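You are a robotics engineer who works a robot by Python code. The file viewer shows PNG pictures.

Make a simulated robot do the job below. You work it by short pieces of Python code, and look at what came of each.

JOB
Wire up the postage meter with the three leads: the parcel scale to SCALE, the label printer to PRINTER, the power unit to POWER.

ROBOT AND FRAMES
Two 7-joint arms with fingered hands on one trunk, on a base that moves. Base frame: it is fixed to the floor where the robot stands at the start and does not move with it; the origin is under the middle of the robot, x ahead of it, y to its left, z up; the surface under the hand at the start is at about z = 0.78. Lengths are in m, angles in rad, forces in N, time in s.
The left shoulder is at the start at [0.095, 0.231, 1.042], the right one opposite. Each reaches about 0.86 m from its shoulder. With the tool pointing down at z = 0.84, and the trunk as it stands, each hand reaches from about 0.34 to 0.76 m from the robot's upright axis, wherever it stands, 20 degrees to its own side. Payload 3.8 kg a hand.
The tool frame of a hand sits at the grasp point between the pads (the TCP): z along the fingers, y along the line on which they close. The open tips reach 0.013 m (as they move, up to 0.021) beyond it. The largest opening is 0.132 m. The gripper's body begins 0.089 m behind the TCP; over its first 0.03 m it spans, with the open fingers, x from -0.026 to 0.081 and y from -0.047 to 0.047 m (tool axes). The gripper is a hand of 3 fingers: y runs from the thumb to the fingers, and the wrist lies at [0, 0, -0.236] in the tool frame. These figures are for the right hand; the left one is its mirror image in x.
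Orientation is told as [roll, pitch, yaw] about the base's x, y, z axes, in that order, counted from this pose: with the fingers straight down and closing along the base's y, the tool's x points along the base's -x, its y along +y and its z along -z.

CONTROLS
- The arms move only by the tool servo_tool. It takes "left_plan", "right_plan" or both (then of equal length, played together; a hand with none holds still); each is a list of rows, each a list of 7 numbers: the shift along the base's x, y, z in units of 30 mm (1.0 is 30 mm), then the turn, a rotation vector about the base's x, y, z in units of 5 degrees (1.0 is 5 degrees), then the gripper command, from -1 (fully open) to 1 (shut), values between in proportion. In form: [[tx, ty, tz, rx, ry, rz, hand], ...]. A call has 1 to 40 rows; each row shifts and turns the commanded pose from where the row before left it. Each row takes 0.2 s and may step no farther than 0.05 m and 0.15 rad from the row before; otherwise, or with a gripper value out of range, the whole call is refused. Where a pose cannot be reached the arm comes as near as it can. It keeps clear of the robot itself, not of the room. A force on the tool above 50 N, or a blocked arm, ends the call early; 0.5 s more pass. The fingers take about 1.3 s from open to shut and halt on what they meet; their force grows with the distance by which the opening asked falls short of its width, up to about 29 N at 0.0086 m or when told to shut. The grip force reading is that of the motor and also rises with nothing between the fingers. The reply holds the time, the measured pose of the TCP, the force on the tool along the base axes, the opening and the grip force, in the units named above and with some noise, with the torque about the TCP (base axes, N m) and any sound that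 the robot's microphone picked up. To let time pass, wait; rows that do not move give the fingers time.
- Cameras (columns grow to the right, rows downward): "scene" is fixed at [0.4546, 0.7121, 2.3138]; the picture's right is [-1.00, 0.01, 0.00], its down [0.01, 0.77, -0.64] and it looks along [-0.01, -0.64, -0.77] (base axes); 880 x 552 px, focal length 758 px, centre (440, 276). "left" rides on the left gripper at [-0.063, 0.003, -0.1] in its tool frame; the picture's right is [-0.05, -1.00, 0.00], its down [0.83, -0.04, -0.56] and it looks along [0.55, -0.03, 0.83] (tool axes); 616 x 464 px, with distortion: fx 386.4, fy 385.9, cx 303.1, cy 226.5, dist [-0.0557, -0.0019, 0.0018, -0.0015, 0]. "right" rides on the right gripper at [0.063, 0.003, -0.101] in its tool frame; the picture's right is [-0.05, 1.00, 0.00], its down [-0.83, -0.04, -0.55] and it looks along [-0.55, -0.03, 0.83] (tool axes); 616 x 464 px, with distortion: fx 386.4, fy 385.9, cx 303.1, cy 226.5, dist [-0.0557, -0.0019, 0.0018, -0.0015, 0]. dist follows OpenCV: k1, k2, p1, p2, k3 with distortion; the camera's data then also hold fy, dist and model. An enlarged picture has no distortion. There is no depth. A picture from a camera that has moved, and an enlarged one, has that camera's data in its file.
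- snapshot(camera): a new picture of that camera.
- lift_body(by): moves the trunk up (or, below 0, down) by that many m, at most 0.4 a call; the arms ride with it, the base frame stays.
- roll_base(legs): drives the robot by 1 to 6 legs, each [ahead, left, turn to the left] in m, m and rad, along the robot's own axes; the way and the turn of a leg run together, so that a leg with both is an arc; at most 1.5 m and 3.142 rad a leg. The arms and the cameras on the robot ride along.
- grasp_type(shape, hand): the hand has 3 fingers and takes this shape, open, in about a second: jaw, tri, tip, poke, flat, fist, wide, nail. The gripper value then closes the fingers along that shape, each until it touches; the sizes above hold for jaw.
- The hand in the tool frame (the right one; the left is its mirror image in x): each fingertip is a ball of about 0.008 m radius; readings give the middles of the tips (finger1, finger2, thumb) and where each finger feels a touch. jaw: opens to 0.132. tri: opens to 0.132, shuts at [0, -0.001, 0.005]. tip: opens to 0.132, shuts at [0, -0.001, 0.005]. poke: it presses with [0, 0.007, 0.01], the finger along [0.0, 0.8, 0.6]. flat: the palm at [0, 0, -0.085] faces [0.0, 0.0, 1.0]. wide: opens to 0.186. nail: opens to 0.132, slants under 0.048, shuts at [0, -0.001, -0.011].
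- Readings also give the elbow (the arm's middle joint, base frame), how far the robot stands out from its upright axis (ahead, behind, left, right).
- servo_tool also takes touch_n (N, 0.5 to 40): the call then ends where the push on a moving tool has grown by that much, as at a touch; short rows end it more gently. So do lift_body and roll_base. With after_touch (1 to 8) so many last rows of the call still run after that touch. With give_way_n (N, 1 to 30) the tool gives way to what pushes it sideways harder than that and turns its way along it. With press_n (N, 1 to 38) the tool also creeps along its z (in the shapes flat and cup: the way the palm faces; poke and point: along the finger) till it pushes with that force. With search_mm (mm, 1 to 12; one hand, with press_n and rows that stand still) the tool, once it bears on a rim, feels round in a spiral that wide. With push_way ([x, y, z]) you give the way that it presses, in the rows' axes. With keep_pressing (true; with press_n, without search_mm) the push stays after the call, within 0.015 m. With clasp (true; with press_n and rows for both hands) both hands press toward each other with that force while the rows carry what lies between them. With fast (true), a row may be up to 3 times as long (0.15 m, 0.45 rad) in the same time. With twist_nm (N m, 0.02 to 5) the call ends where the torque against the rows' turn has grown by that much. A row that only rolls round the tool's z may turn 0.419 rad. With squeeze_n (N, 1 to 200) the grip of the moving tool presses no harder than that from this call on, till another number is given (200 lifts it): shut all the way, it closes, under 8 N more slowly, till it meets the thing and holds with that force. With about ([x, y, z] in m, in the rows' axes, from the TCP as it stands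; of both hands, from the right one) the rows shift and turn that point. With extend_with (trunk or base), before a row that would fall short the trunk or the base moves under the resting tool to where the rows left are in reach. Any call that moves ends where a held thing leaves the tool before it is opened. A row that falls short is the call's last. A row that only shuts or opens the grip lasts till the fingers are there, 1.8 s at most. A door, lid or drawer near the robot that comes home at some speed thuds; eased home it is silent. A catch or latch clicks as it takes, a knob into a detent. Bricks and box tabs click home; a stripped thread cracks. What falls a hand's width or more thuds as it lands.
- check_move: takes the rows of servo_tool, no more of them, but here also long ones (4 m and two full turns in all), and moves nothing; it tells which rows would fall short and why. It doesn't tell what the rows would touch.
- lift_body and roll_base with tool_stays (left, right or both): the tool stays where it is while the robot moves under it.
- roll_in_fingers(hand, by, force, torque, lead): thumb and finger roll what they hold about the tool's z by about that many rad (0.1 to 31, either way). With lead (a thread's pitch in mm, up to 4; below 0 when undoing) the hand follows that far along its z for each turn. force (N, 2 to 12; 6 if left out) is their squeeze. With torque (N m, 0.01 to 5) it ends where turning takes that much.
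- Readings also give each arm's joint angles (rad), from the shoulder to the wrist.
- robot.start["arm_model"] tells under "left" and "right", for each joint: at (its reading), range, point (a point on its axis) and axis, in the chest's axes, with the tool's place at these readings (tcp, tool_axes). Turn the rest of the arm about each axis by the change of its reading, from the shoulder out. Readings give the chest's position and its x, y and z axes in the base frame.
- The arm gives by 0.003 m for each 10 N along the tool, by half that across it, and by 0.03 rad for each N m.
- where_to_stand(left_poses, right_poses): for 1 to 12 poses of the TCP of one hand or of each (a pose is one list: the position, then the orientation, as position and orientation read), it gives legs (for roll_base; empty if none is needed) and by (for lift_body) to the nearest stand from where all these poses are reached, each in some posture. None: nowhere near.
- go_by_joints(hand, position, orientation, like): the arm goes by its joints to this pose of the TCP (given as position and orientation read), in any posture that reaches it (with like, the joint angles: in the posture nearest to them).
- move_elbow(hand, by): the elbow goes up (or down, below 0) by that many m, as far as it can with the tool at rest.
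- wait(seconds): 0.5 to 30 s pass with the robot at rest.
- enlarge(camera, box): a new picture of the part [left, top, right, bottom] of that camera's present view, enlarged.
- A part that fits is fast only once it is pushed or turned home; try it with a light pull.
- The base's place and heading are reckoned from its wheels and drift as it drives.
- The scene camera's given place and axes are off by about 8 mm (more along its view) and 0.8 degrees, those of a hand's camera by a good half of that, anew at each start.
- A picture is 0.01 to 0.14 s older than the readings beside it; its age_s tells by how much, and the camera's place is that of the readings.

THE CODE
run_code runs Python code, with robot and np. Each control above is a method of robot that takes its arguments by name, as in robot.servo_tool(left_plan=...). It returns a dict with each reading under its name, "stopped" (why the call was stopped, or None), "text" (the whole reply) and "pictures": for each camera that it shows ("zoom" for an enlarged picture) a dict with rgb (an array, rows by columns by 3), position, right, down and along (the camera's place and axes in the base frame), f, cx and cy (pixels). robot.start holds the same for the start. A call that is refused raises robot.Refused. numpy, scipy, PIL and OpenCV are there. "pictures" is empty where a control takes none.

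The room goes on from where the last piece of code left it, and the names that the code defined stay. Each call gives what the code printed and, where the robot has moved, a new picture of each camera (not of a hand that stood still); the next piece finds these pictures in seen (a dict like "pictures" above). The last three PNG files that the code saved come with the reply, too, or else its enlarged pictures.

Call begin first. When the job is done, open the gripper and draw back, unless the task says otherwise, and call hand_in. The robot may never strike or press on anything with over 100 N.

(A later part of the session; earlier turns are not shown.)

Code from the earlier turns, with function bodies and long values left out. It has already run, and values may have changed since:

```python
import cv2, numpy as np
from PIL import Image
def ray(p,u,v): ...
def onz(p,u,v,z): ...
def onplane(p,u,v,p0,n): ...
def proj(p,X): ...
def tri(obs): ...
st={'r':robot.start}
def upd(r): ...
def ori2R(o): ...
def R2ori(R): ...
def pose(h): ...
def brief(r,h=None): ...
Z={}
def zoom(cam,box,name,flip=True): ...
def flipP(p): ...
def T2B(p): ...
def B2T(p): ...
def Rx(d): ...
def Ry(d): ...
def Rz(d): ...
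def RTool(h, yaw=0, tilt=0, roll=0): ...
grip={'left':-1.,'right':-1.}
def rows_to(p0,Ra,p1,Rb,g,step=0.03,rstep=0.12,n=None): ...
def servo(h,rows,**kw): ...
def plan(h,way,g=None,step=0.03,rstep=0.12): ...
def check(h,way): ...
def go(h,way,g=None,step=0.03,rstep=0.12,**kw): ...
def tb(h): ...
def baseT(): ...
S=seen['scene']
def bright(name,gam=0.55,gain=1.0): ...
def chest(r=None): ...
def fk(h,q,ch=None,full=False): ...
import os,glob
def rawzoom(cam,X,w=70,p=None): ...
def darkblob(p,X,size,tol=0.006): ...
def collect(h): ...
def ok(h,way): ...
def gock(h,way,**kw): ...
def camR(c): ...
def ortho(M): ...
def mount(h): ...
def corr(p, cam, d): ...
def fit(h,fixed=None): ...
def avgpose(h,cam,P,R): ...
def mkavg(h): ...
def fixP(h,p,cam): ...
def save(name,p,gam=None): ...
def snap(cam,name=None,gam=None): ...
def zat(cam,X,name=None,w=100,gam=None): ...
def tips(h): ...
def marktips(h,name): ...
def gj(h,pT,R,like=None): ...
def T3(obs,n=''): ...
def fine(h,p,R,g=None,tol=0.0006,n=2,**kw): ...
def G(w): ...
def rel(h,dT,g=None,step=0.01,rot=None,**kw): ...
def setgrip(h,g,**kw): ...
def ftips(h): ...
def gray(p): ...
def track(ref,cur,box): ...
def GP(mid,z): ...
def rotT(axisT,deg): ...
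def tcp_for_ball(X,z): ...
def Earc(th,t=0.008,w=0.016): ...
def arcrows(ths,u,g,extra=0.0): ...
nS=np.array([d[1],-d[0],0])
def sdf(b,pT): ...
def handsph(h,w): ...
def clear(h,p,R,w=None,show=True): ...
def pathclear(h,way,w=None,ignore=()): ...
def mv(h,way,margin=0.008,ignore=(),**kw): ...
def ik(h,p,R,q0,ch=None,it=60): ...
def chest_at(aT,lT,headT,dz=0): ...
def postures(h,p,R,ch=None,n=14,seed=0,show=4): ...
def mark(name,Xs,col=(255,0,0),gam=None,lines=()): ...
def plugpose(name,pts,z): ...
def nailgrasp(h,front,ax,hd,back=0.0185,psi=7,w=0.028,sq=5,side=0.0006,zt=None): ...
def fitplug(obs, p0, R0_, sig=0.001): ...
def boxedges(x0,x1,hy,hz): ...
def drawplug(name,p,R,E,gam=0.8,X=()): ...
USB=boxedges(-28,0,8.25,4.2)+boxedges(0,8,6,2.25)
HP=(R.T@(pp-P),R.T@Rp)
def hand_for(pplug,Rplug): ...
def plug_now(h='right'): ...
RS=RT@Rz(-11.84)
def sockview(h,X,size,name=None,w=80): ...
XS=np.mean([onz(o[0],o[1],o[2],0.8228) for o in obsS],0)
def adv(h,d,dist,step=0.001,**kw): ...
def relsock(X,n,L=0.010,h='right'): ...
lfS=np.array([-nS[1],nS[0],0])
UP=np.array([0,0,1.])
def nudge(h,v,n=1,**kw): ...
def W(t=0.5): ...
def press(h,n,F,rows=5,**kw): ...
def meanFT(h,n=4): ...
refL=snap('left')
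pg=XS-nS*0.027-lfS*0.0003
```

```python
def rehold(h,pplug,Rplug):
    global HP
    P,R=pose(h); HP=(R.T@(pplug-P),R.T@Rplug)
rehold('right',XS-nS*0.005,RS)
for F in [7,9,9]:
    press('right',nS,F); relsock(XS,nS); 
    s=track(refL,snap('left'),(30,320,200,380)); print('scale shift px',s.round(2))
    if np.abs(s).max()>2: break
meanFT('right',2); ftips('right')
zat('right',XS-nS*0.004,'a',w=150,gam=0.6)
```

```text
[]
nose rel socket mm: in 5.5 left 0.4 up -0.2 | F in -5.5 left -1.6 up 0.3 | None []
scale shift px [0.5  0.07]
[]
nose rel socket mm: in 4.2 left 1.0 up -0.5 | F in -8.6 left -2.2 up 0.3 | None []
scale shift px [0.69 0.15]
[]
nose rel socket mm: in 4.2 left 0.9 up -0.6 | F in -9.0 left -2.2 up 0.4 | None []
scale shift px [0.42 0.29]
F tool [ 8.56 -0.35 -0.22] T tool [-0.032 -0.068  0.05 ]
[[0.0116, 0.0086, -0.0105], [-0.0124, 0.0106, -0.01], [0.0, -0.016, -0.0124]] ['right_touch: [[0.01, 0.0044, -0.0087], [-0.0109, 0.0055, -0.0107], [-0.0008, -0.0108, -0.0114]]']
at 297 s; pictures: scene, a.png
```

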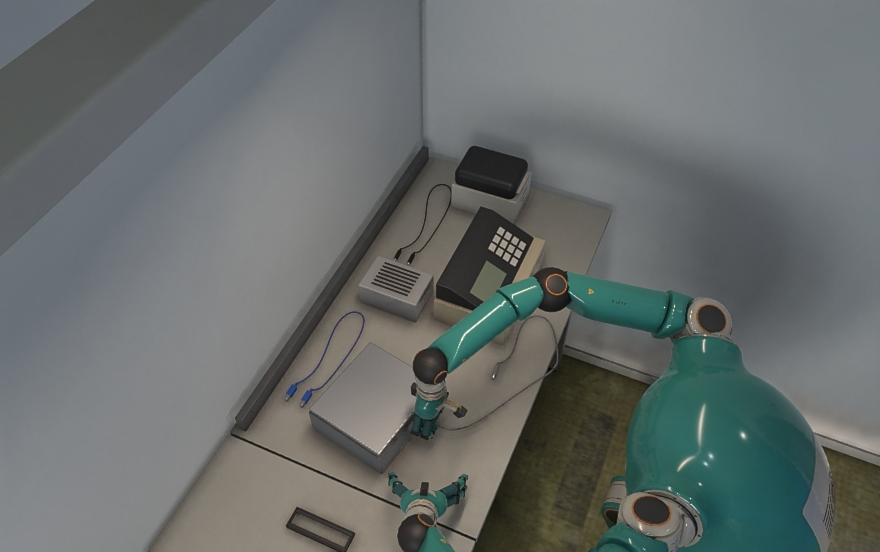

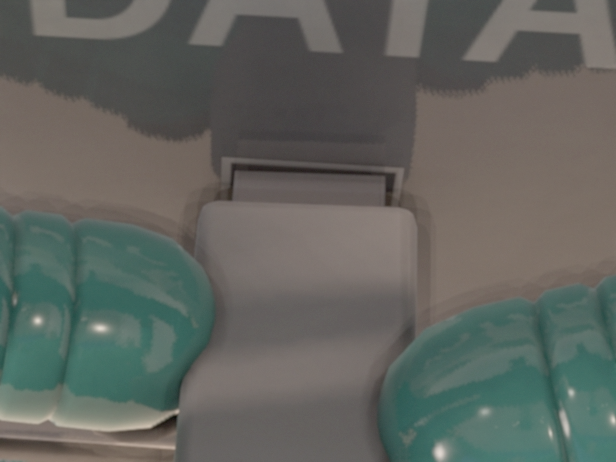

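```python
press('right',nS,3); nudge('right',-lfS*0.0007); setgrip('right',1,squeeze_n=24); W(); relsock(XS,nS)
for F in [9,11,13]:
    press('right',nS,F); relsock(XS,nS); 
    s=track(refL,snap('left'),(30,320,200,380)); print('scale shift px',s.round(2))
    if np.abs(s).max()>2: break
meanFT('right',2); ftips('right')
zat('right',XS-nS*0.004,'a',w=150,gam=0.6)
```

```text
[]
nose rel socket mm: in 3.9 left -0.0 up -1.8 | F in -3.2 left -0.3 up 0.0 | None []
[]
nose rel socket mm: in 4.2 left 0.1 up -1.9 | F in -7.4 left -0.7 up 0.4 | None []
scale shift px [0.37 0.27]
[]
nose rel socket mm: in 4.4 left 0.1 up -2.1 | F in -10.1 left -1.0 up 0.5 | None []
scale shift px [0.68 0.16]
[]
nose rel socket mm: in 6.7 left 0.8 up -0.2 | F in -13.2 left -1.6 up 0.8 | None []
scale shift px [-1.23  0.81]
F tool [13.39  0.11 -0.57] T tool [-0.045 -0.112  0.04 ]
[[0.0107, 0.0082, -0.0107], [-0.0121, 0.0113, -0.0091], [0.0, -0.0147, -0.012]] ['right_touch: [[0.0102, 0.0047, -0.0085], [-0.0116, 0.006, -0.011], [-0.0011, -0.0098, -0.0114]]']
at 305 s; pictures: scene, a.png
```

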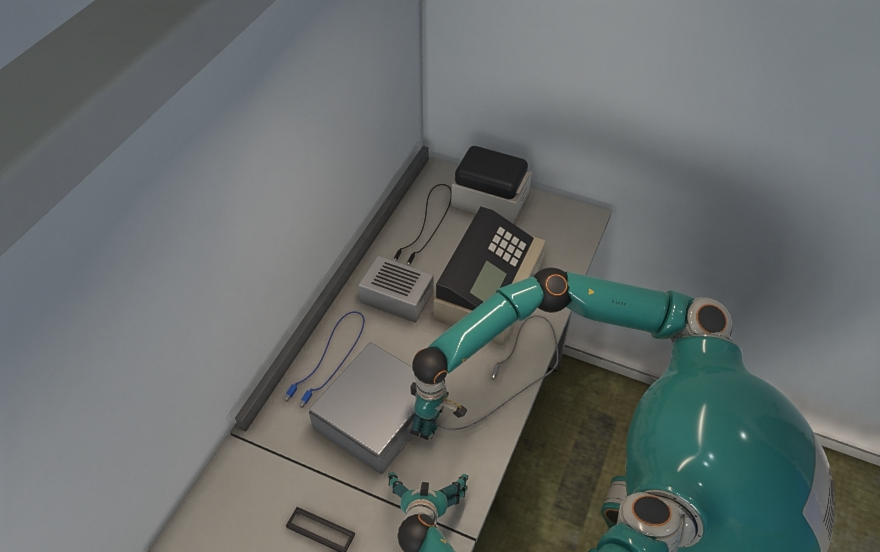

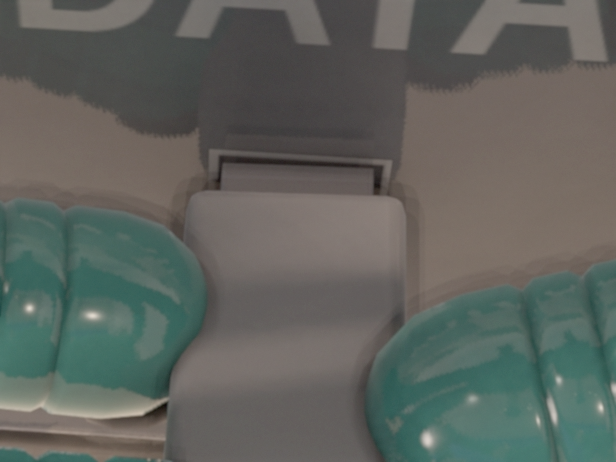

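```python
def upd(r):
    if 'right_position' in r:
        st['r']=r
        ex=[l for l in r['text'].split('\n') if l.strip() and not l.startswith(('left_','right_','clock','trunk','robot x','stands','chest','left joints','right joints','stopped in row'))]
        if ex: print('>>',ex)
    return r
def press(h,n,F,rows=5,**kw):
    return servo(h,[[0,0,0,0,0,0,grip[h]]]*rows,press_n=F,push_way=[float(x) for x in n],**kw)
press('right',nS,1.5,rows=8); relsock(XS,nS)
setgrip('right',G(0.02)); setgrip('right',G(0.032))
rel('right',[-0.005,0,0.07],step=0.01)
mv('left',[(T2B([0.41,0.17,0.83]),RTool('left',-80,50))],margin=0.005)
W()
zat('left',XS-nS*0.015,'b',w=100,gam=0.7); drawplug('b',XS-nS*0.005,RS,[],0.7,[XS])
snap('left','a')
```

```text
nose rel socket mm: in 5.4 left -1.0 up 0.0 | F in -3.6 left 0.7 up 0.2 | None []
left path [(0.013, 'scale', 'tip'), (0.0281, 'table', 'tip'), (0.3388, 'rail', 'mid')]
left T-pos [0.4111 0.1693 0.8295] yaw -80.0 tilt 49.8 roll -0.2 F(T) [-0.8  0.4  0. ] Tq [ 0.02 -0.01 -0.02] w 0.1311 ff 0.0 q [1.909, 1.585, -1.573, 1.855, -0.602, 0.719, 0.337] elT [0.14 0.5  1.07] stop None
at 312 s; pictures: scene, right, left, b.png, a.png
```

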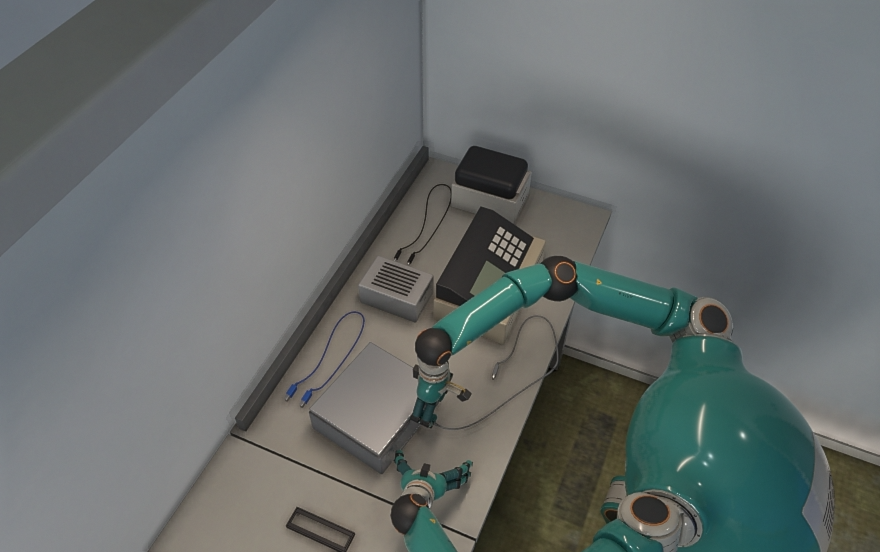

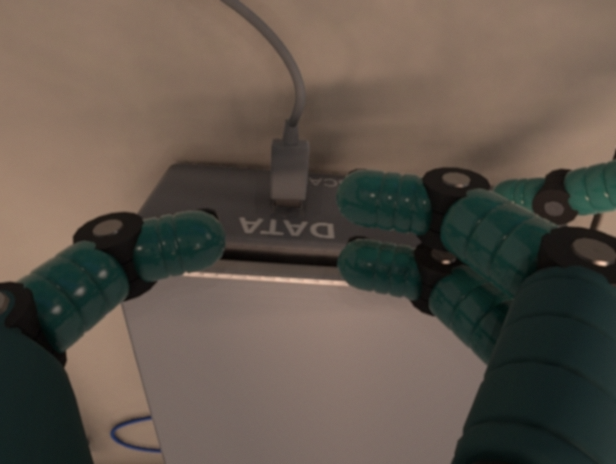

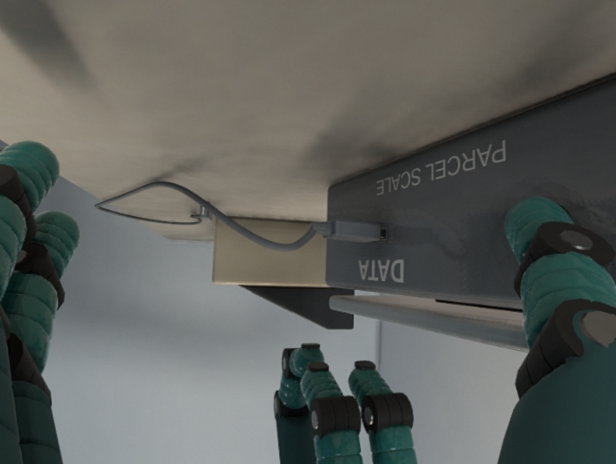

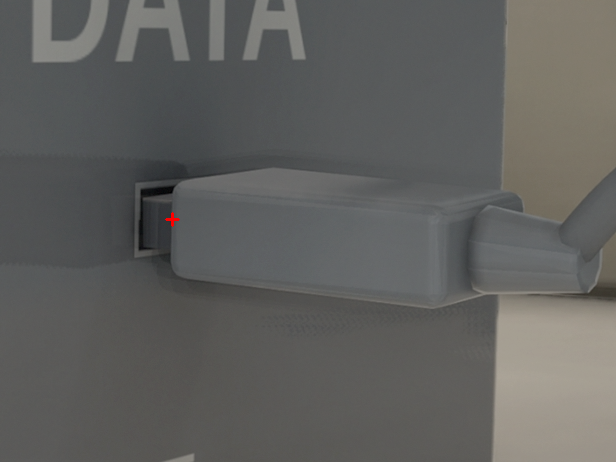

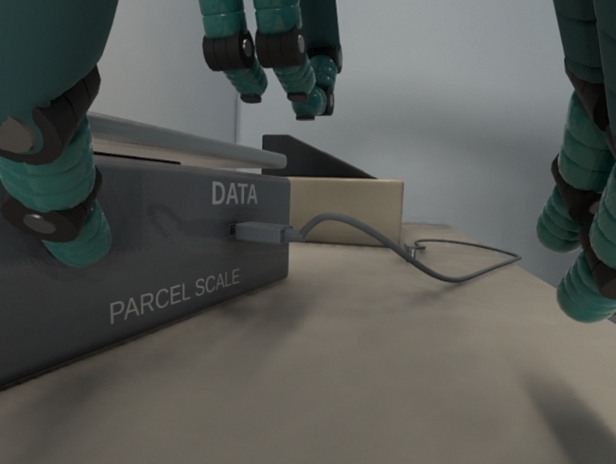

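```python
mv('left',[(T2B([0.36,0.25,0.92]),RTool('left',-70,20))])
mv('right',[(T2B([0.36,0.0,0.95]),RTool('right',15,0)),(T2B([0.3,-0.25,0.93]),RTool('right',25,10))])
upd(robot.grasp_type(shape='jaw',hand='right')); grip['right']=-1
XM=T2B([0.385,-0.32,0.823])
for y,t in [(25,50),(20,45),(30,40),(10,45)]:
    print(y,t,ok('right',[(XM+T2B([-0.055,-0.02,0.005]),RTool('right',y,t))]),pathclear('right',[(XM+T2B([-0.055,-0.02,0.005]),RTool('right',y,t))])[:2])
```

```text
left path [(0.0121, 'scale', 'tip'), (0.0277, 'table', 'tip'), (0.3379, 'rail', 'mid')]
left T-pos [0.3596 0.2509 0.9206] yaw -69.9 tilt 20.0 roll 0.1 F(T) [-0.6 -0.4  0.3] Tq [0.   0.   0.01] w 0.1311 ff 0.0 q [2.309, 1.74, -1.543, 2.019, -1.096, 1.283, 1.098] elT [0.1  0.51 1.13] stop None
right path [(0.0173, 'scale', 'tip'), (0.0764, 'meter', 'tip'), (0.0883, 'table', 'tip')]
right T-pos [ 0.2974 -0.25    0.9307] yaw 25.1 tilt 10.3 roll 0.1 F(T) [-0.4 -0.2  0.3] Tq [0.   0.01 0.02] w 0.0308 ff 0.1 q [2.461, 1.712, -1.52, 2.297, -1.234, 1.464, 2.238] elT [ 0.1  -0.52  1.14] stop None
25 50 True [(0.0066, 'meter', 'tip'), (0.0261, 'table', 'tip')]
20 45 True [(0.0126, 'meter', 'tip'), (0.0265, 'table', 'tip')]
30 40 True [(0.0017, 'meter', 'tip'), (0.027, 'table', 'tip')]
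10 45 True [(0.0248, 'meter', 'tip'), (0.0265, 'table', 'tip')]
at 318 s; pictures: scene, right, left
```

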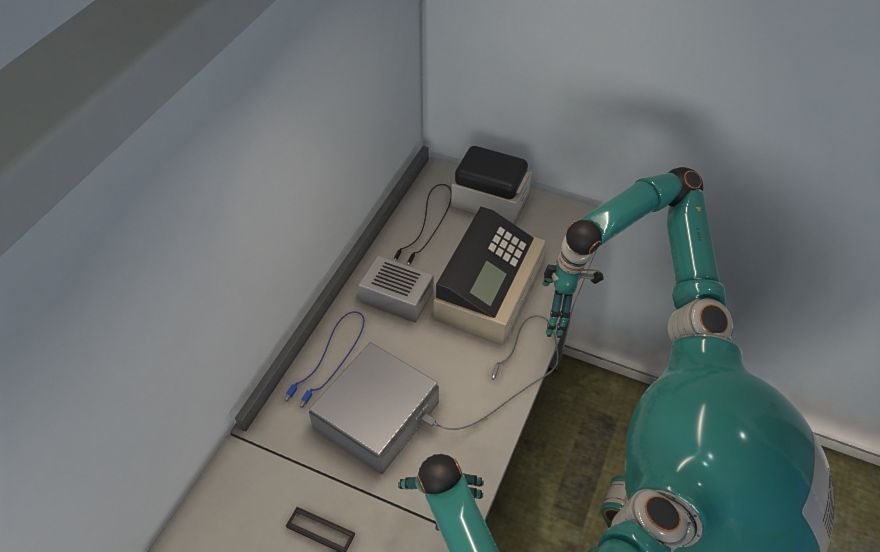

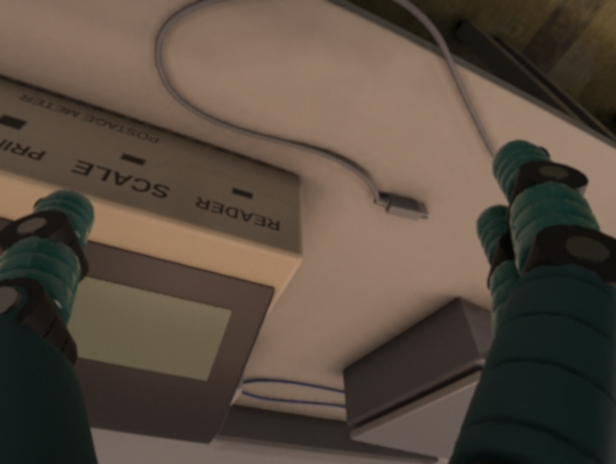

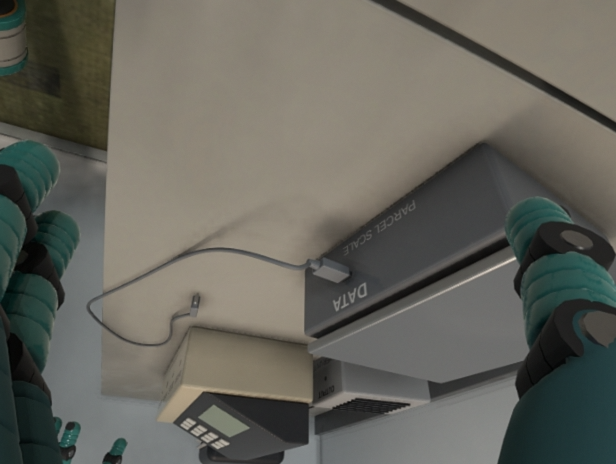

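```python
mv('right',[(XM+T2B([-0.05,-0.005,0.0]),RTool('right',8,50))])
def stretch(cam,X,name,w=60,n=4,lo=1,hi=60):
    zs=[zat(cam,X,None,w=w) for i in range(n)]; a=np.mean([z['rgb'] for z in zs],0); Z[name]=zs[0]
    l,h=np.percentile(a,lo),np.percentile(a,hi); Image.fromarray((np.clip((a-l)/(h-l),0,1)**0.6*255).astype(np.uint8)).save(name+'.png')
W(); stretch('right',XM,'a'); stretch('right',XM+T2B([0,0.069,0]),'b'); stretch('right',XM+T2B([0,-0.069,0]),'c')
```

```text
right path [(0.0211, 'table', 'tip'), (0.0222, 'meter', 'tip'), (0.0622, 'meter2', 'tip')]
right hand would fall short: row 6 (row 6: joint 1, 4 at its end (1 is at the shoulder); short by 0.023 m and 0.122 rad; the last pose is in reach with the trunk moved by 0.05 m; with extend_with the robot looks for a place from which the rows are in reach)
Traceback (most recent call last):
  File "code64", line 2, in <module>
    mv('right',[(XM+T2B([-0.05,-0.005,0.0]),RTool('right',8,50))])
    ~~^^^^^^^^^^^^^^^^^^^^^^^^^^^^^^^^^^^^^^^^^^^^^^^^^^^^^^^^^^^^
  File "code38", line 44, in mv
    if not ok(h,way): raise RuntimeError('out of reach')
                      ^^^^^^^^^^^^^^^^^^^^^^^^^^^^^^^^^^
RuntimeError: out of reach
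at 318 s; pictures: scene
```

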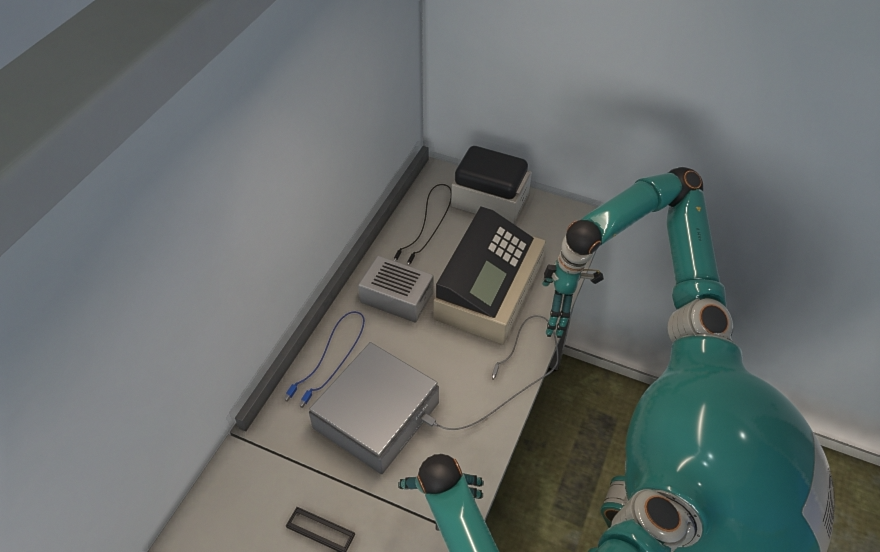

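```python
mv('right',[(XM+T2B([-0.055,-0.02,0.005]),RTool('right',10,45))])
def stretch(cam,X,name,w=60,n=4,lo=1,hi=60):
    zs=[zat(cam,X,None,w=w) for i in range(n)]; a=np.mean([z['rgb'] for z in zs],0); Z[name]=zs[0]
    l,h=np.percentile(a,lo),np.percentile(a,hi); Image.fromarray((np.clip((a-l)/(h-l),0,1)**0.6*255).astype(np.uint8)).save(name+'.png')
W(); stretch('right',XM,'a'); stretch('right',XM+T2B([0,0.069,0]),'b'); stretch('right',XM+T2B([0,-0.069,0]),'c'); print(B2T(Z['a']['position']))
```

```text
right path [(0.0248, 'meter', 'tip'), (0.0265, 'table', 'tip'), (0.0648, 'meter2', 'tip')]
right T-pos [ 0.3306 -0.3403  0.8275] yaw 10.1 tilt 45.3 roll 0.1 F(T) [0.7 0.4 0.4] Tq [-0.03  0.05 -0.01] w 0.1323 ff 0.0 q [-0.222, 1.517, 0.649, 2.508, -2.238, 0.93, 2.459] elT [-0.05 -0.58  1.01] stop None
[ 0.2152 -0.3508  0.8543]
at 322 s; pictures: scene, right, a.png, b.png, c.png
```

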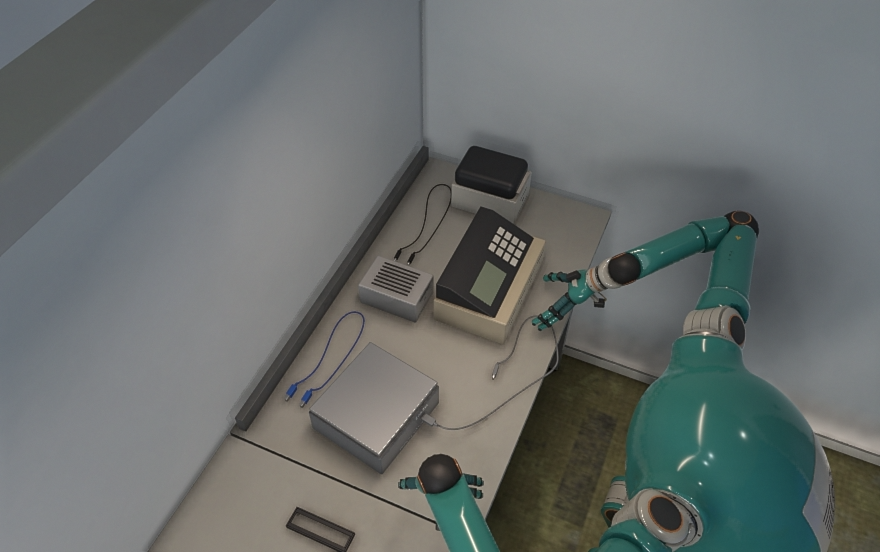

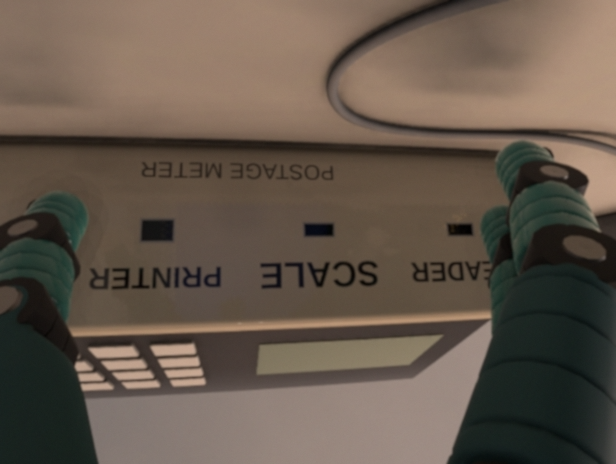

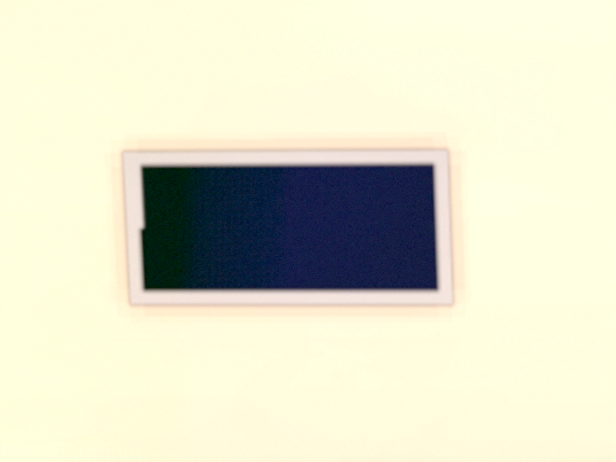

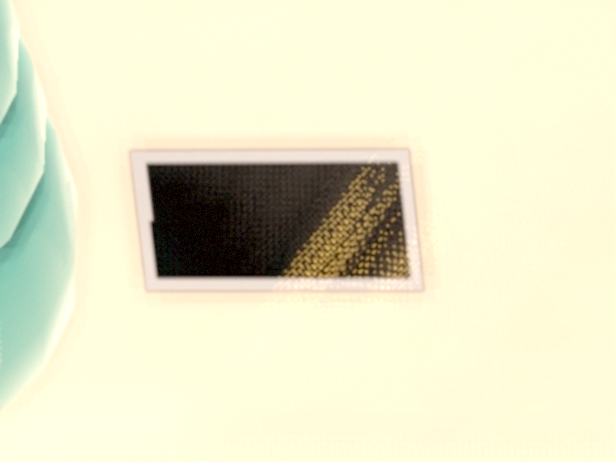

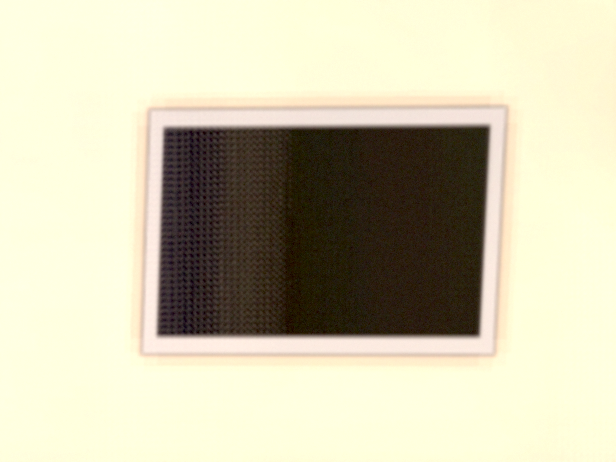

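```python
mv('right',[(T2B([0.27,-0.36,0.98]),RTool('right',20,5))])
mv('left',[(T2B([0.36,0.05,0.97]),RTool('left',-110,0)),(T2B([0.385,-0.10,0.92]),RTool('left',-160,0)),(T2B([0.385,-0.10,0.85]),RTool('left',-165,15))])
W(); snap('left','a'); zat('left',T2B([0.374,-0.122,0.79]),'b',w=120,gam=0.8)
r=robot.enlarge(camera='scene',box=[260,270,480,480]); now=r['pictures']['zoom']
f0=[f for f in sorted(glob.glob('*003_zoom.png')+glob.glob('**/003_zoom.png',recursive=True))]; print(f0)
old={'rgb':np.array(Image.open(f0[0]).convert('RGB'))}
print(track(old,now,(270,340,330,420)),track(old,now,(440,460,510,545)),track(old,now,(60,380,130,440)))
```

```text
right path [(0.0239, 'meter', 'tip'), (0.0259, 'table', 'tip'), (0.0639, 'meter2', 'tip')]
right T-pos [ 0.2698 -0.3612  0.982 ] yaw 20.0 tilt 4.8 roll -0.1 F(T) [ 0.4  0.2 -0.2] Tq [0.02 0.01 0.03] w 0.1323 ff 0.0 q [-0.079, 1.915, 1.131, 2.014, -1.117, 1.778, 1.986] elT [ 0.04 -0.55  1.12] stop None
left path [(0.0227, 'meter', 'mid'), (0.0296, 'meter2', 'mid'), (0.0526, 'table', 'tip')]
left T-pos [ 0.382  -0.1     0.8506] yaw -165.0 tilt 15.2 roll -0.1 F(T) [-0.2 -0.7 -0.9] Tq [ 0.01 -0.    0.02] w 0.1311 ff 0.1 q [2.258, 0.435, -1.426, 1.114, -1.129, 1.593, -0.147] elT [0.3  0.18 1.08] stop None
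['pics/003_zoom.png']
[-0.023 -0.008] [-0.0515 -0.0794] [ 0.0028 -0.0172]
at 328 s; pictures: scene, right, left, a.png, b.png
```

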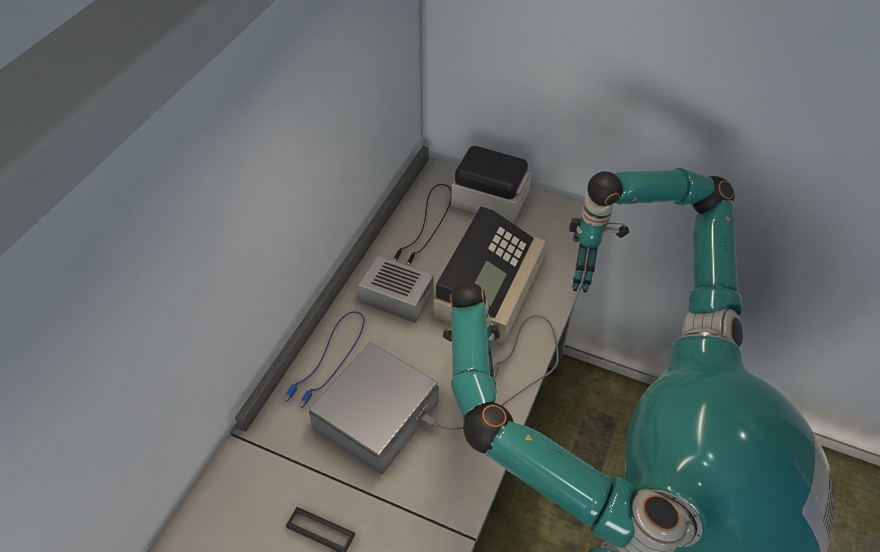

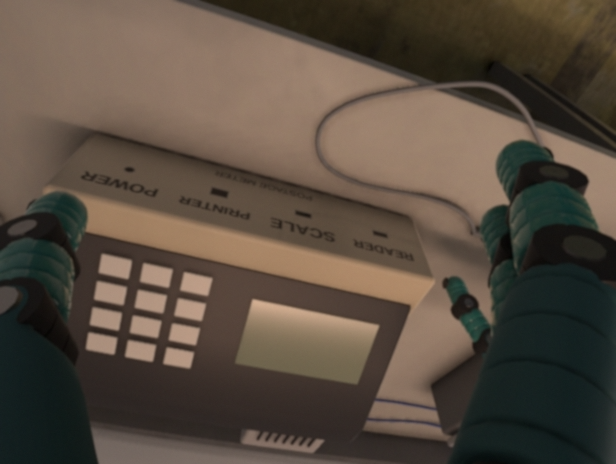

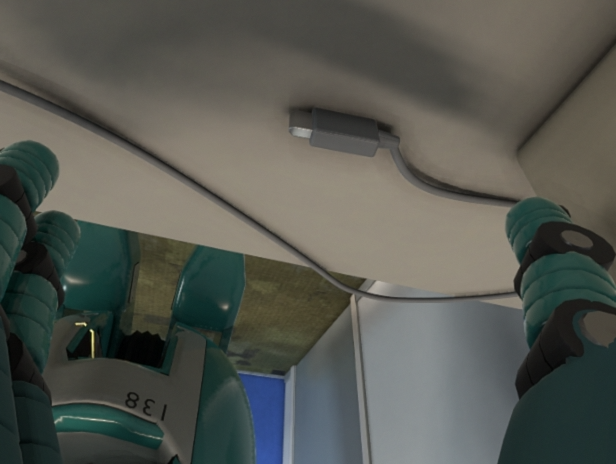

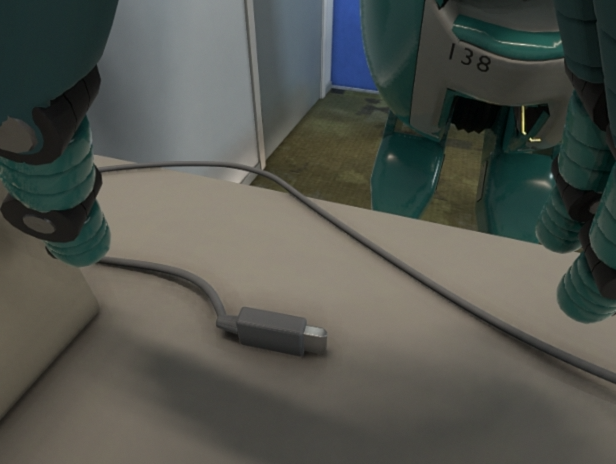

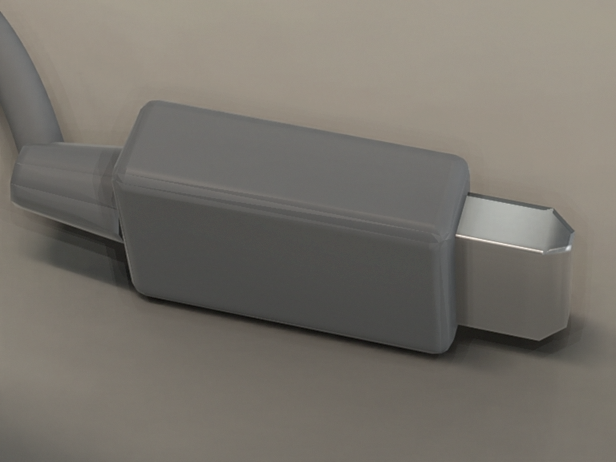

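```python
mv('left',[(T2B([0.37,-0.08,0.95]),RTool('left',-160,0)),(T2B([0.34,0.12,0.98]),RTool('left',-100,5)),(T2B([0.36,0.25,0.92]),RTool('left',-70,25))])
mv('right',[(T2B([0.27,-0.34,1.04]),RTool('right',40,0))])
upd(robot.grasp_type(shape='nail',hand='right')); setgrip('right',G(0.032))
gj('right',[0.31,-0.12,1.04],RTool('right',30,0),like=[2.6,1.1,-1.7,1.7,-1.0,1.6,2.1])
pg=XS-nS*0.0255-lfS*0.0006; pg[2]=0.8120; Rg=RTool('right',-11.84+7,0)
mv('right',[(pg-nS*0.012+UP*0.09,Rg),(pg-nS*0.003+UP*0.02,Rg)],margin=0.003)
mv('left',[(T2B([0.405,0.215,0.835]),RTool('left',-72,48))])
go('right',[(pg,Rg)],step=0.004,touch_n=4); W(); tb('right')
zat('right',XS-nS*0.02,'a',w=220,gam=0.6)
```

```text
left path [(0.0226, 'meter', 'mid'), (0.0309, 'meter2', 'mid'), (0.0536, 'table', 'tip')]
left T-pos [0.3637 0.2511 0.9198] yaw -70.2 tilt 24.9 roll 0.1 F(T) [ 0.3  0.8 -0.5] Tq [-0.02 -0.01  0.  ] w 0.1311 ff 0.1 q [2.271, 1.778, -1.543, 2.011, -1.045, 1.204, 1.019] elT [0.09 0.52 1.12] stop None
right path [(0.1289, 'meter', 'tip'), (0.1398, 'meter2', 'tip'), (0.1696, 'meter3', 'tip')]
right T-pos [ 0.2713 -0.3386  1.0393] yaw 39.9 tilt -0.0 roll 0.1 F(T) [-0.6  0.3 -0.6] Tq [ 0.03  0.03 -0.02] w 0.1323 ff 0.0 q [-0.122, 2.089, 1.265, 1.836, -0.991, 1.915, 1.669] elT [ 0.06 -0.52  1.16] stop None
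right T-pos [ 0.3105 -0.119   1.0404] yaw 29.8 tilt -0.2 roll -0.1 F(T) [-0.8 -0.4 -1. ] Tq [-0.03 -0.    0.01] w 0.0324 ff 0.1 q [2.754, 1.161, -1.576, 1.829, -0.916, 1.679, 2.295] elT [ 0.2  -0.39  1.23] stop None
right path [(0.0139, 'scale', 'prox'), (0.0375, 'table', 'tip'), (0.1603, 'meter2', 'mid')]
right T-pos [0.4508 0.0775 0.8319] yaw -4.4 tilt 0.1 roll -0.1 F(T) [ 0.5 -0.8 -0.3] Tq [ 0.   -0.01 -0.01] w 0.0324 ff 0.1 q [2.416, 0.38, -1.765, 1.031, -1.091, 1.37, 2.714] elT [ 0.28 -0.16  1.12] stop None
left path [(0.0332, 'table', 'tip'), (0.0338, 'scale', 'tip'), (0.3461, 'rail', 'tip')]
left T-pos [0.4039 0.2127 0.8353] yaw -71.8 tilt 48.0 roll -0.1 F(T) [-0.5  0.4 -0.6] Tq [-0.03  0.01  0.  ] w 0.1311 ff 0.2 q [1.976, 1.726, -1.662, 1.939, -0.648, 0.661, 0.428] elT [0.1  0.52 1.09] stop None
right T-pos [0.4535 0.0791 0.8115] yaw -4.8 tilt -0.1 roll 0.3 F(T) [-0.1 -0.   0. ] Tq [-0.04  0.01 -0.01] w 0.0324 ff 0.0 q [2.382, 0.368, -1.773, 1.018, -1.103, 1.34, 2.714] elT [ 0.29 -0.17  1.1 ] stop None
at 350 s; pictures: scene, right, left, a.png
```

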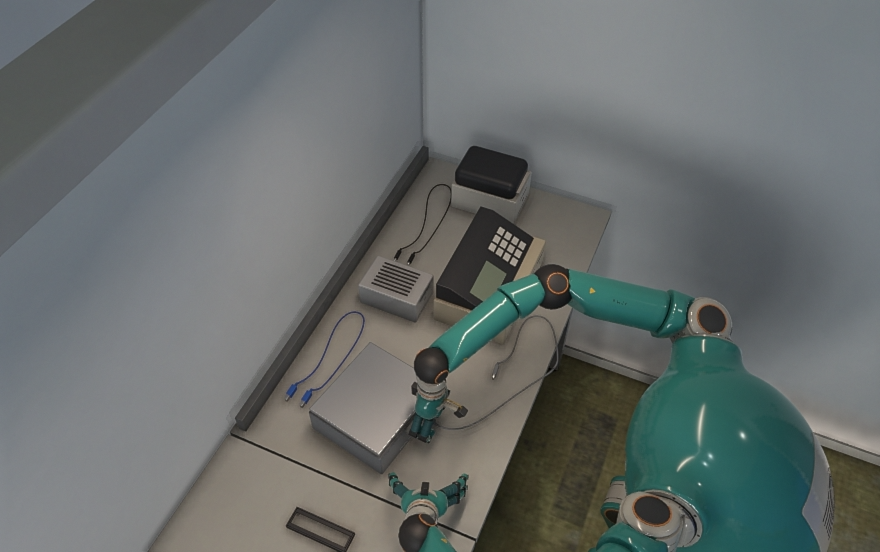

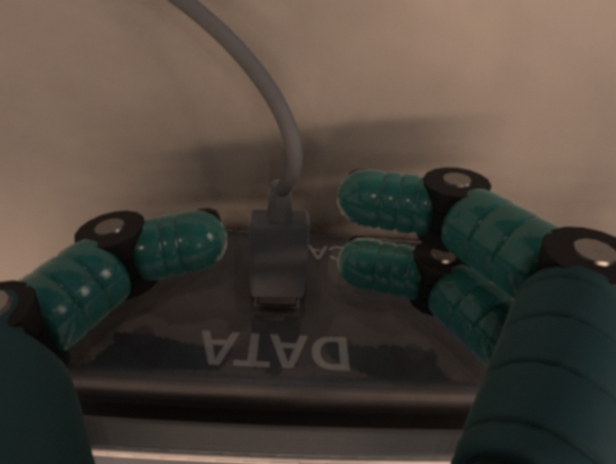

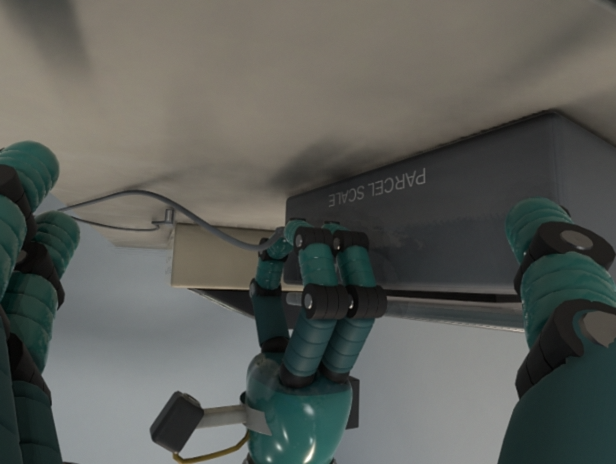

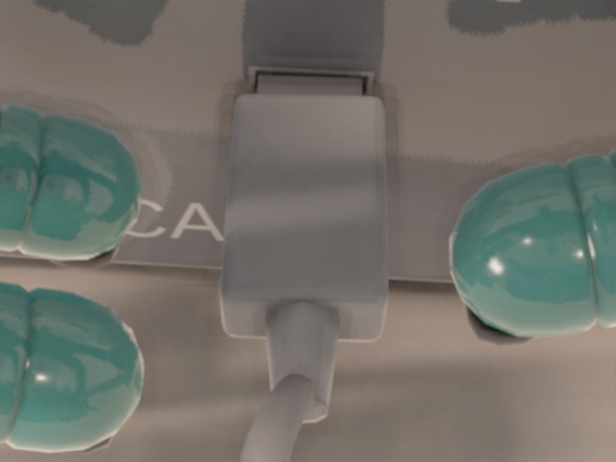

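```python
def scenez(box): return robot.enlarge(camera='scene',box=box)['pictures']['zoom']
SB=[290,380,400,480]; refS=scenez(SB); H_,W_=refS['rgb'].shape[:2]
uv=proj(refS,onz(S,312,420,0.84)); tb_=(int(uv[0])-50,int(uv[1])-60,int(uv[0])+50,int(uv[1])+60); print(tb_,H_,W_)
setgrip('right',1,squeeze_n=7); setgrip('right',1,squeeze_n=27); W(); ftips('right'); meanFT('right',2)
rehold('right',XS-nS*0.004,RS)
ims=[]
for F in [10,13,15,17]:
    press('right',nS,F,rows=6); relsock(XS,nS); 
    s=track(refS,scenez(SB),tb_); print('scale shift px',s.round(2))
    ims.append(zat('right',XS-nS*0.004,None,w=150)['rgb'][100:300,150:458])
    if np.abs(s).max()>2: break
meanFT('right',2); ftips('right')
def sheet(ims,name,gam=0.6,cols=2):
    while len(ims)%cols: ims=ims+[np.zeros_like(ims[0])]
    a=np.vstack([np.hstack(ims[i:i+cols]) for i in range(0,len(ims),cols)]); Image.fromarray(((a/255.)**gam*255).astype(np.uint8)).save(name+'.png')
sheet(ims,'a')
```

```text
(208, 160, 308, 280) 552 880
[[0.0121, 0.0082, -0.0107], [-0.013, 0.0108, -0.0112], [0.0001, -0.0158, -0.0118]] ['right_touch: [[0.0111, 0.0027, -0.0096], [-0.0107, 0.007, -0.0088], [-0.0006, -0.01, -0.0106]]']
F tool [ 2.99 -1.92 -0.62] T tool [-0.063 -0.011  0.065]
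nose rel socket mm: in 6.4 left 0.3 up -0.3 | F in -8.4 left -3.5 up 0.2 | None []
scale shift px [-0.02  0.01]
nose rel socket mm: in 6.5 left -0.8 up 0.7 | F in -11.9 left -4.3 up 0.7 | None []
scale shift px [-0.03  0.01]
nose rel socket mm: in 6.6 left -0.7 up 0.7 | F in -14.5 left -5.4 up 1.1 | None []
scale shift px [-0.05  0.02]
nose rel socket mm: in 7.4 left -1.6 up -0.8 | F in -15.7 left -5.5 up 0.9 | None []
scale shift px [-4.23 -0.73]
F tool [13.31 -1.81 -0.75] T tool [-0.098 -0.135  0.089]
[[0.0121, 0.0082, -0.0107], [-0.013, 0.0108, -0.0112], [0.0001, -0.0158, -0.0118]] ['right_touch: [[0.0107, 0.0044, -0.0089], [-0.0088, 0.0065, -0.0089], [0.0006, -0.0106, -0.0108]]']
at 360 s; pictures: scene, right, a.png
```

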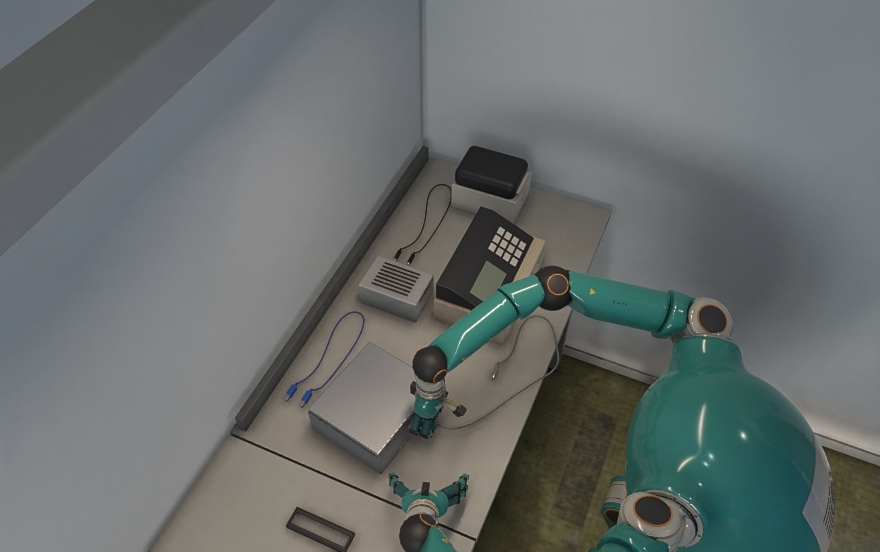

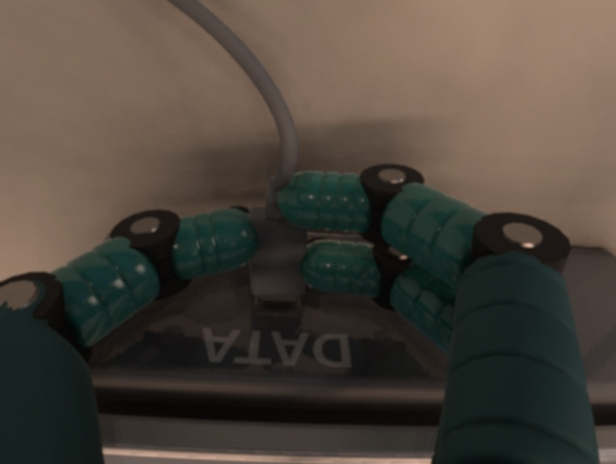

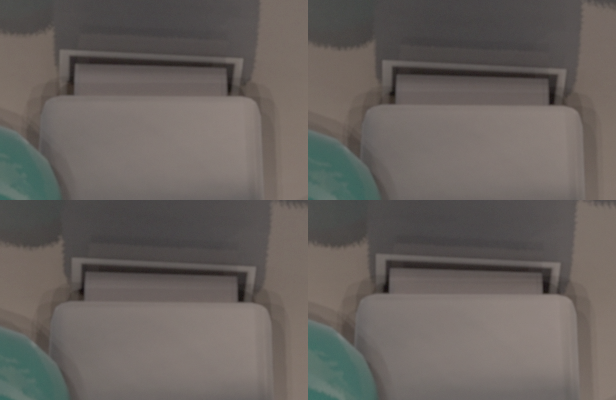

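```python
press('right',nS,6,rows=6); setgrip('right',1,squeeze_n=20)
XS=XS+nS*0.0015
def wrench(h,X,n,k=2):
    F=[];T=[]
    for i in range(k):
        r=W(0.5); F.append(r[h+'_mean force']); T.append(r[h+'_wrist_torque'])
    F=np.mean(F,0);T=np.mean(T,0)+np.cross(pose(h)[0]-X,F); B=np.array([n,[-n[1],n[0],0],[0,0,1]])
    print('at mouth F(in,left,up)',(B@F).round(1),'T',(B@T).round(3)); return B@F,B@T
for i in range(4):
    press('right',nS,11,rows=6); F,T=wrench('right',XS+nS*0.003,nS)
    if abs(F[1])<0.6 and abs(F[2])<0.6: break
    nudge('right',lfS*np.clip(F[1]*0.0003,-0.001,0.001)+UP*np.clip(F[2]*0.0003,-0.001,0.001))
ims=[zat('right',XS-nS*0.004,None,w=150)['rgb'][100:300,150:458]]
g=grip['right']
for d in [lfS,UP]:
    rows=[]
    for s_ in [1,1,-1,-1,-1,-1,1,1]*2: rows.append(list(d*s_*0.0005/0.03)+[0,0,0,g])
    servo('right',rows,press_n=11,push_way=[float(x) for x in nS]); relsock(XS,nS)
    ims.append(zat('right',XS-nS*0.004,None,w=150)['rgb'][100:300,150:458])
wrench('right',XS+nS*0.003,nS); print(track(refS,scenez(SB),tb_)); sheet(ims,'a')
```

```text
at mouth F(in,left,up) [-10.4  -3.3   0.6] T [0.039 0.048 0.03 ]
at mouth F(in,left,up) [-11.3  -1.7   0.6] T [ 0.048  0.069 -0.03 ]
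at mouth F(in,left,up) [-10.6  -1.2   0.3] T [ 0.064  0.043 -0.001]
at mouth F(in,left,up) [-11.   -1.    0.4] T [0.05  0.036 0.002]
nose rel socket mm: in 10.0 left -1.8 up 1.4 | F in -10.7 left -0.6 up 0.3 | None []
>> ['heard: snap']
nose rel socket mm: in 10.0 left 0.2 up 0.9 | F in -9.4 left 0.1 up 0.6 | None ['heard: snap']
at mouth F(in,left,up) [-9.9  0.6  0.3] T [ 0.023  0.056 -0.039]
[-4.3323 -0.7219]
at 382 s; pictures: scene, a.png
```

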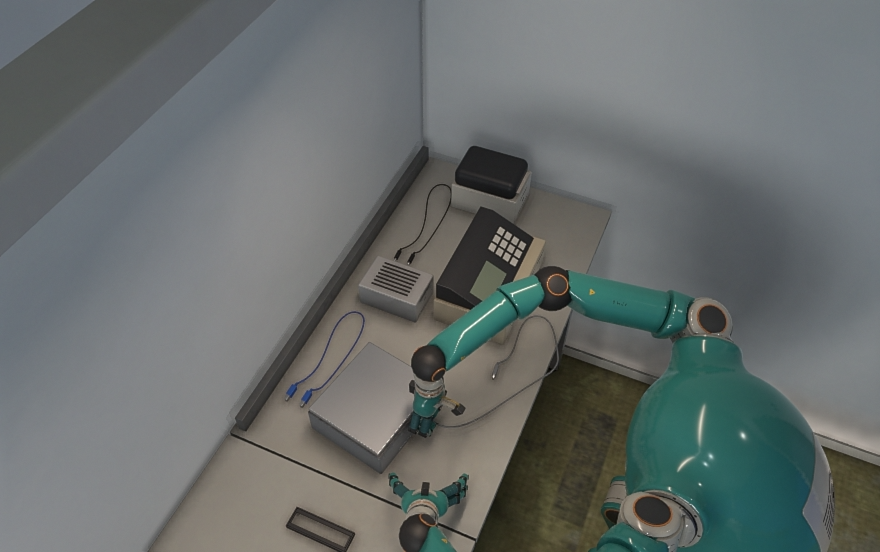

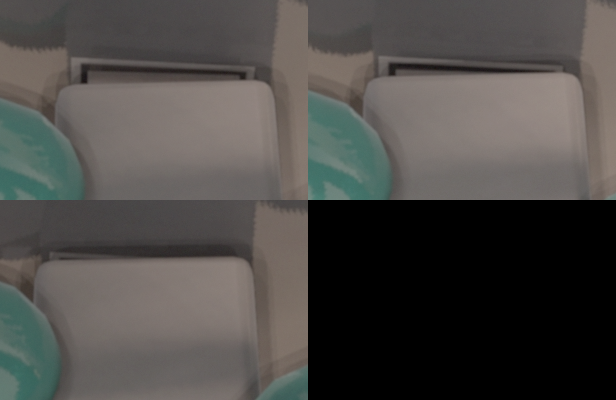

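```python
def wiggle(h,n,F,amp=0.001,reps=1,dirs=None):
    lf=np.array([-n[1],n[0],0]); g=grip[h]; rows=[]
    for d in (dirs or [lf,UP]):
        for s_ in [1,1,-1,-1,-1,-1,1,1]*reps: rows.append(list(d*s_*amp/2/0.03)+[0,0,0,g])
    return servo(h,rows,press_n=F,push_way=[float(x) for x in n])
g=grip['right']; ab=[float(x) for x in (XS-pose('right')[0])]
servo('right',[[0,0,0,0,0,-0.2,g]]*2+[[0,0,0,0,0,0,g]]*2,press_n=11,push_way=[float(x) for x in nS],about=ab)
wiggle('right',nS,11); relsock(XS,nS); wrench('right',XS+nS*0.003,nS)
ims=[zat('right',XS-nS*0.004,None,w=150)['rgb'][100:300,150:458]]
press('right',nS,1.5,rows=10); relsock(XS,nS)
press('right',-nS,3,rows=8); relsock(XS,nS)
ims.append(zat('right',XS-nS*0.004,None,w=150)['rgb'][100:300,150:458])
press('right',nS,8,rows=8); relsock(XS,nS); press('right',nS,1,rows=10); relsock(XS,nS)
setgrip('right',G(0.02)); setgrip('right',G(0.032))
ims.append(zat('right',XS-nS*0.004,None,w=150)['rgb'][100:300,150:458]); sheet(ims,'a')
rel('right',[-0.008,0,0.07],step=0.01); W()
zat('left',XS-nS*0.015,'b',w=90,gam=0.7)
```

```text
nose rel socket mm: in 10.6 left -0.9 up 1.2 | F in -10.6 left 1.9 up 0.6 | None []
at mouth F(in,left,up) [-10.2   1.8   0.2] T [ 0.049  0.049 -0.072]
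nose rel socket mm: in 10.1 left -1.2 up 1.5 | F in -2.8 left 2.5 up -0.2 | None []
nose rel socket mm: in 8.7 left -2.5 up 1.1 | F in 2.6 left 3.3 up -0.7 | None []
nose rel socket mm: in 10.3 left -0.7 up 1.7 | F in -7.7 left 1.1 up 0.6 | None []
nose rel socket mm: in 9.9 left -1.2 up 2.1 | F in -1.9 left 2.2 up -0.0 | None []
at 400 s; pictures: scene, right, a.png, b.png
```

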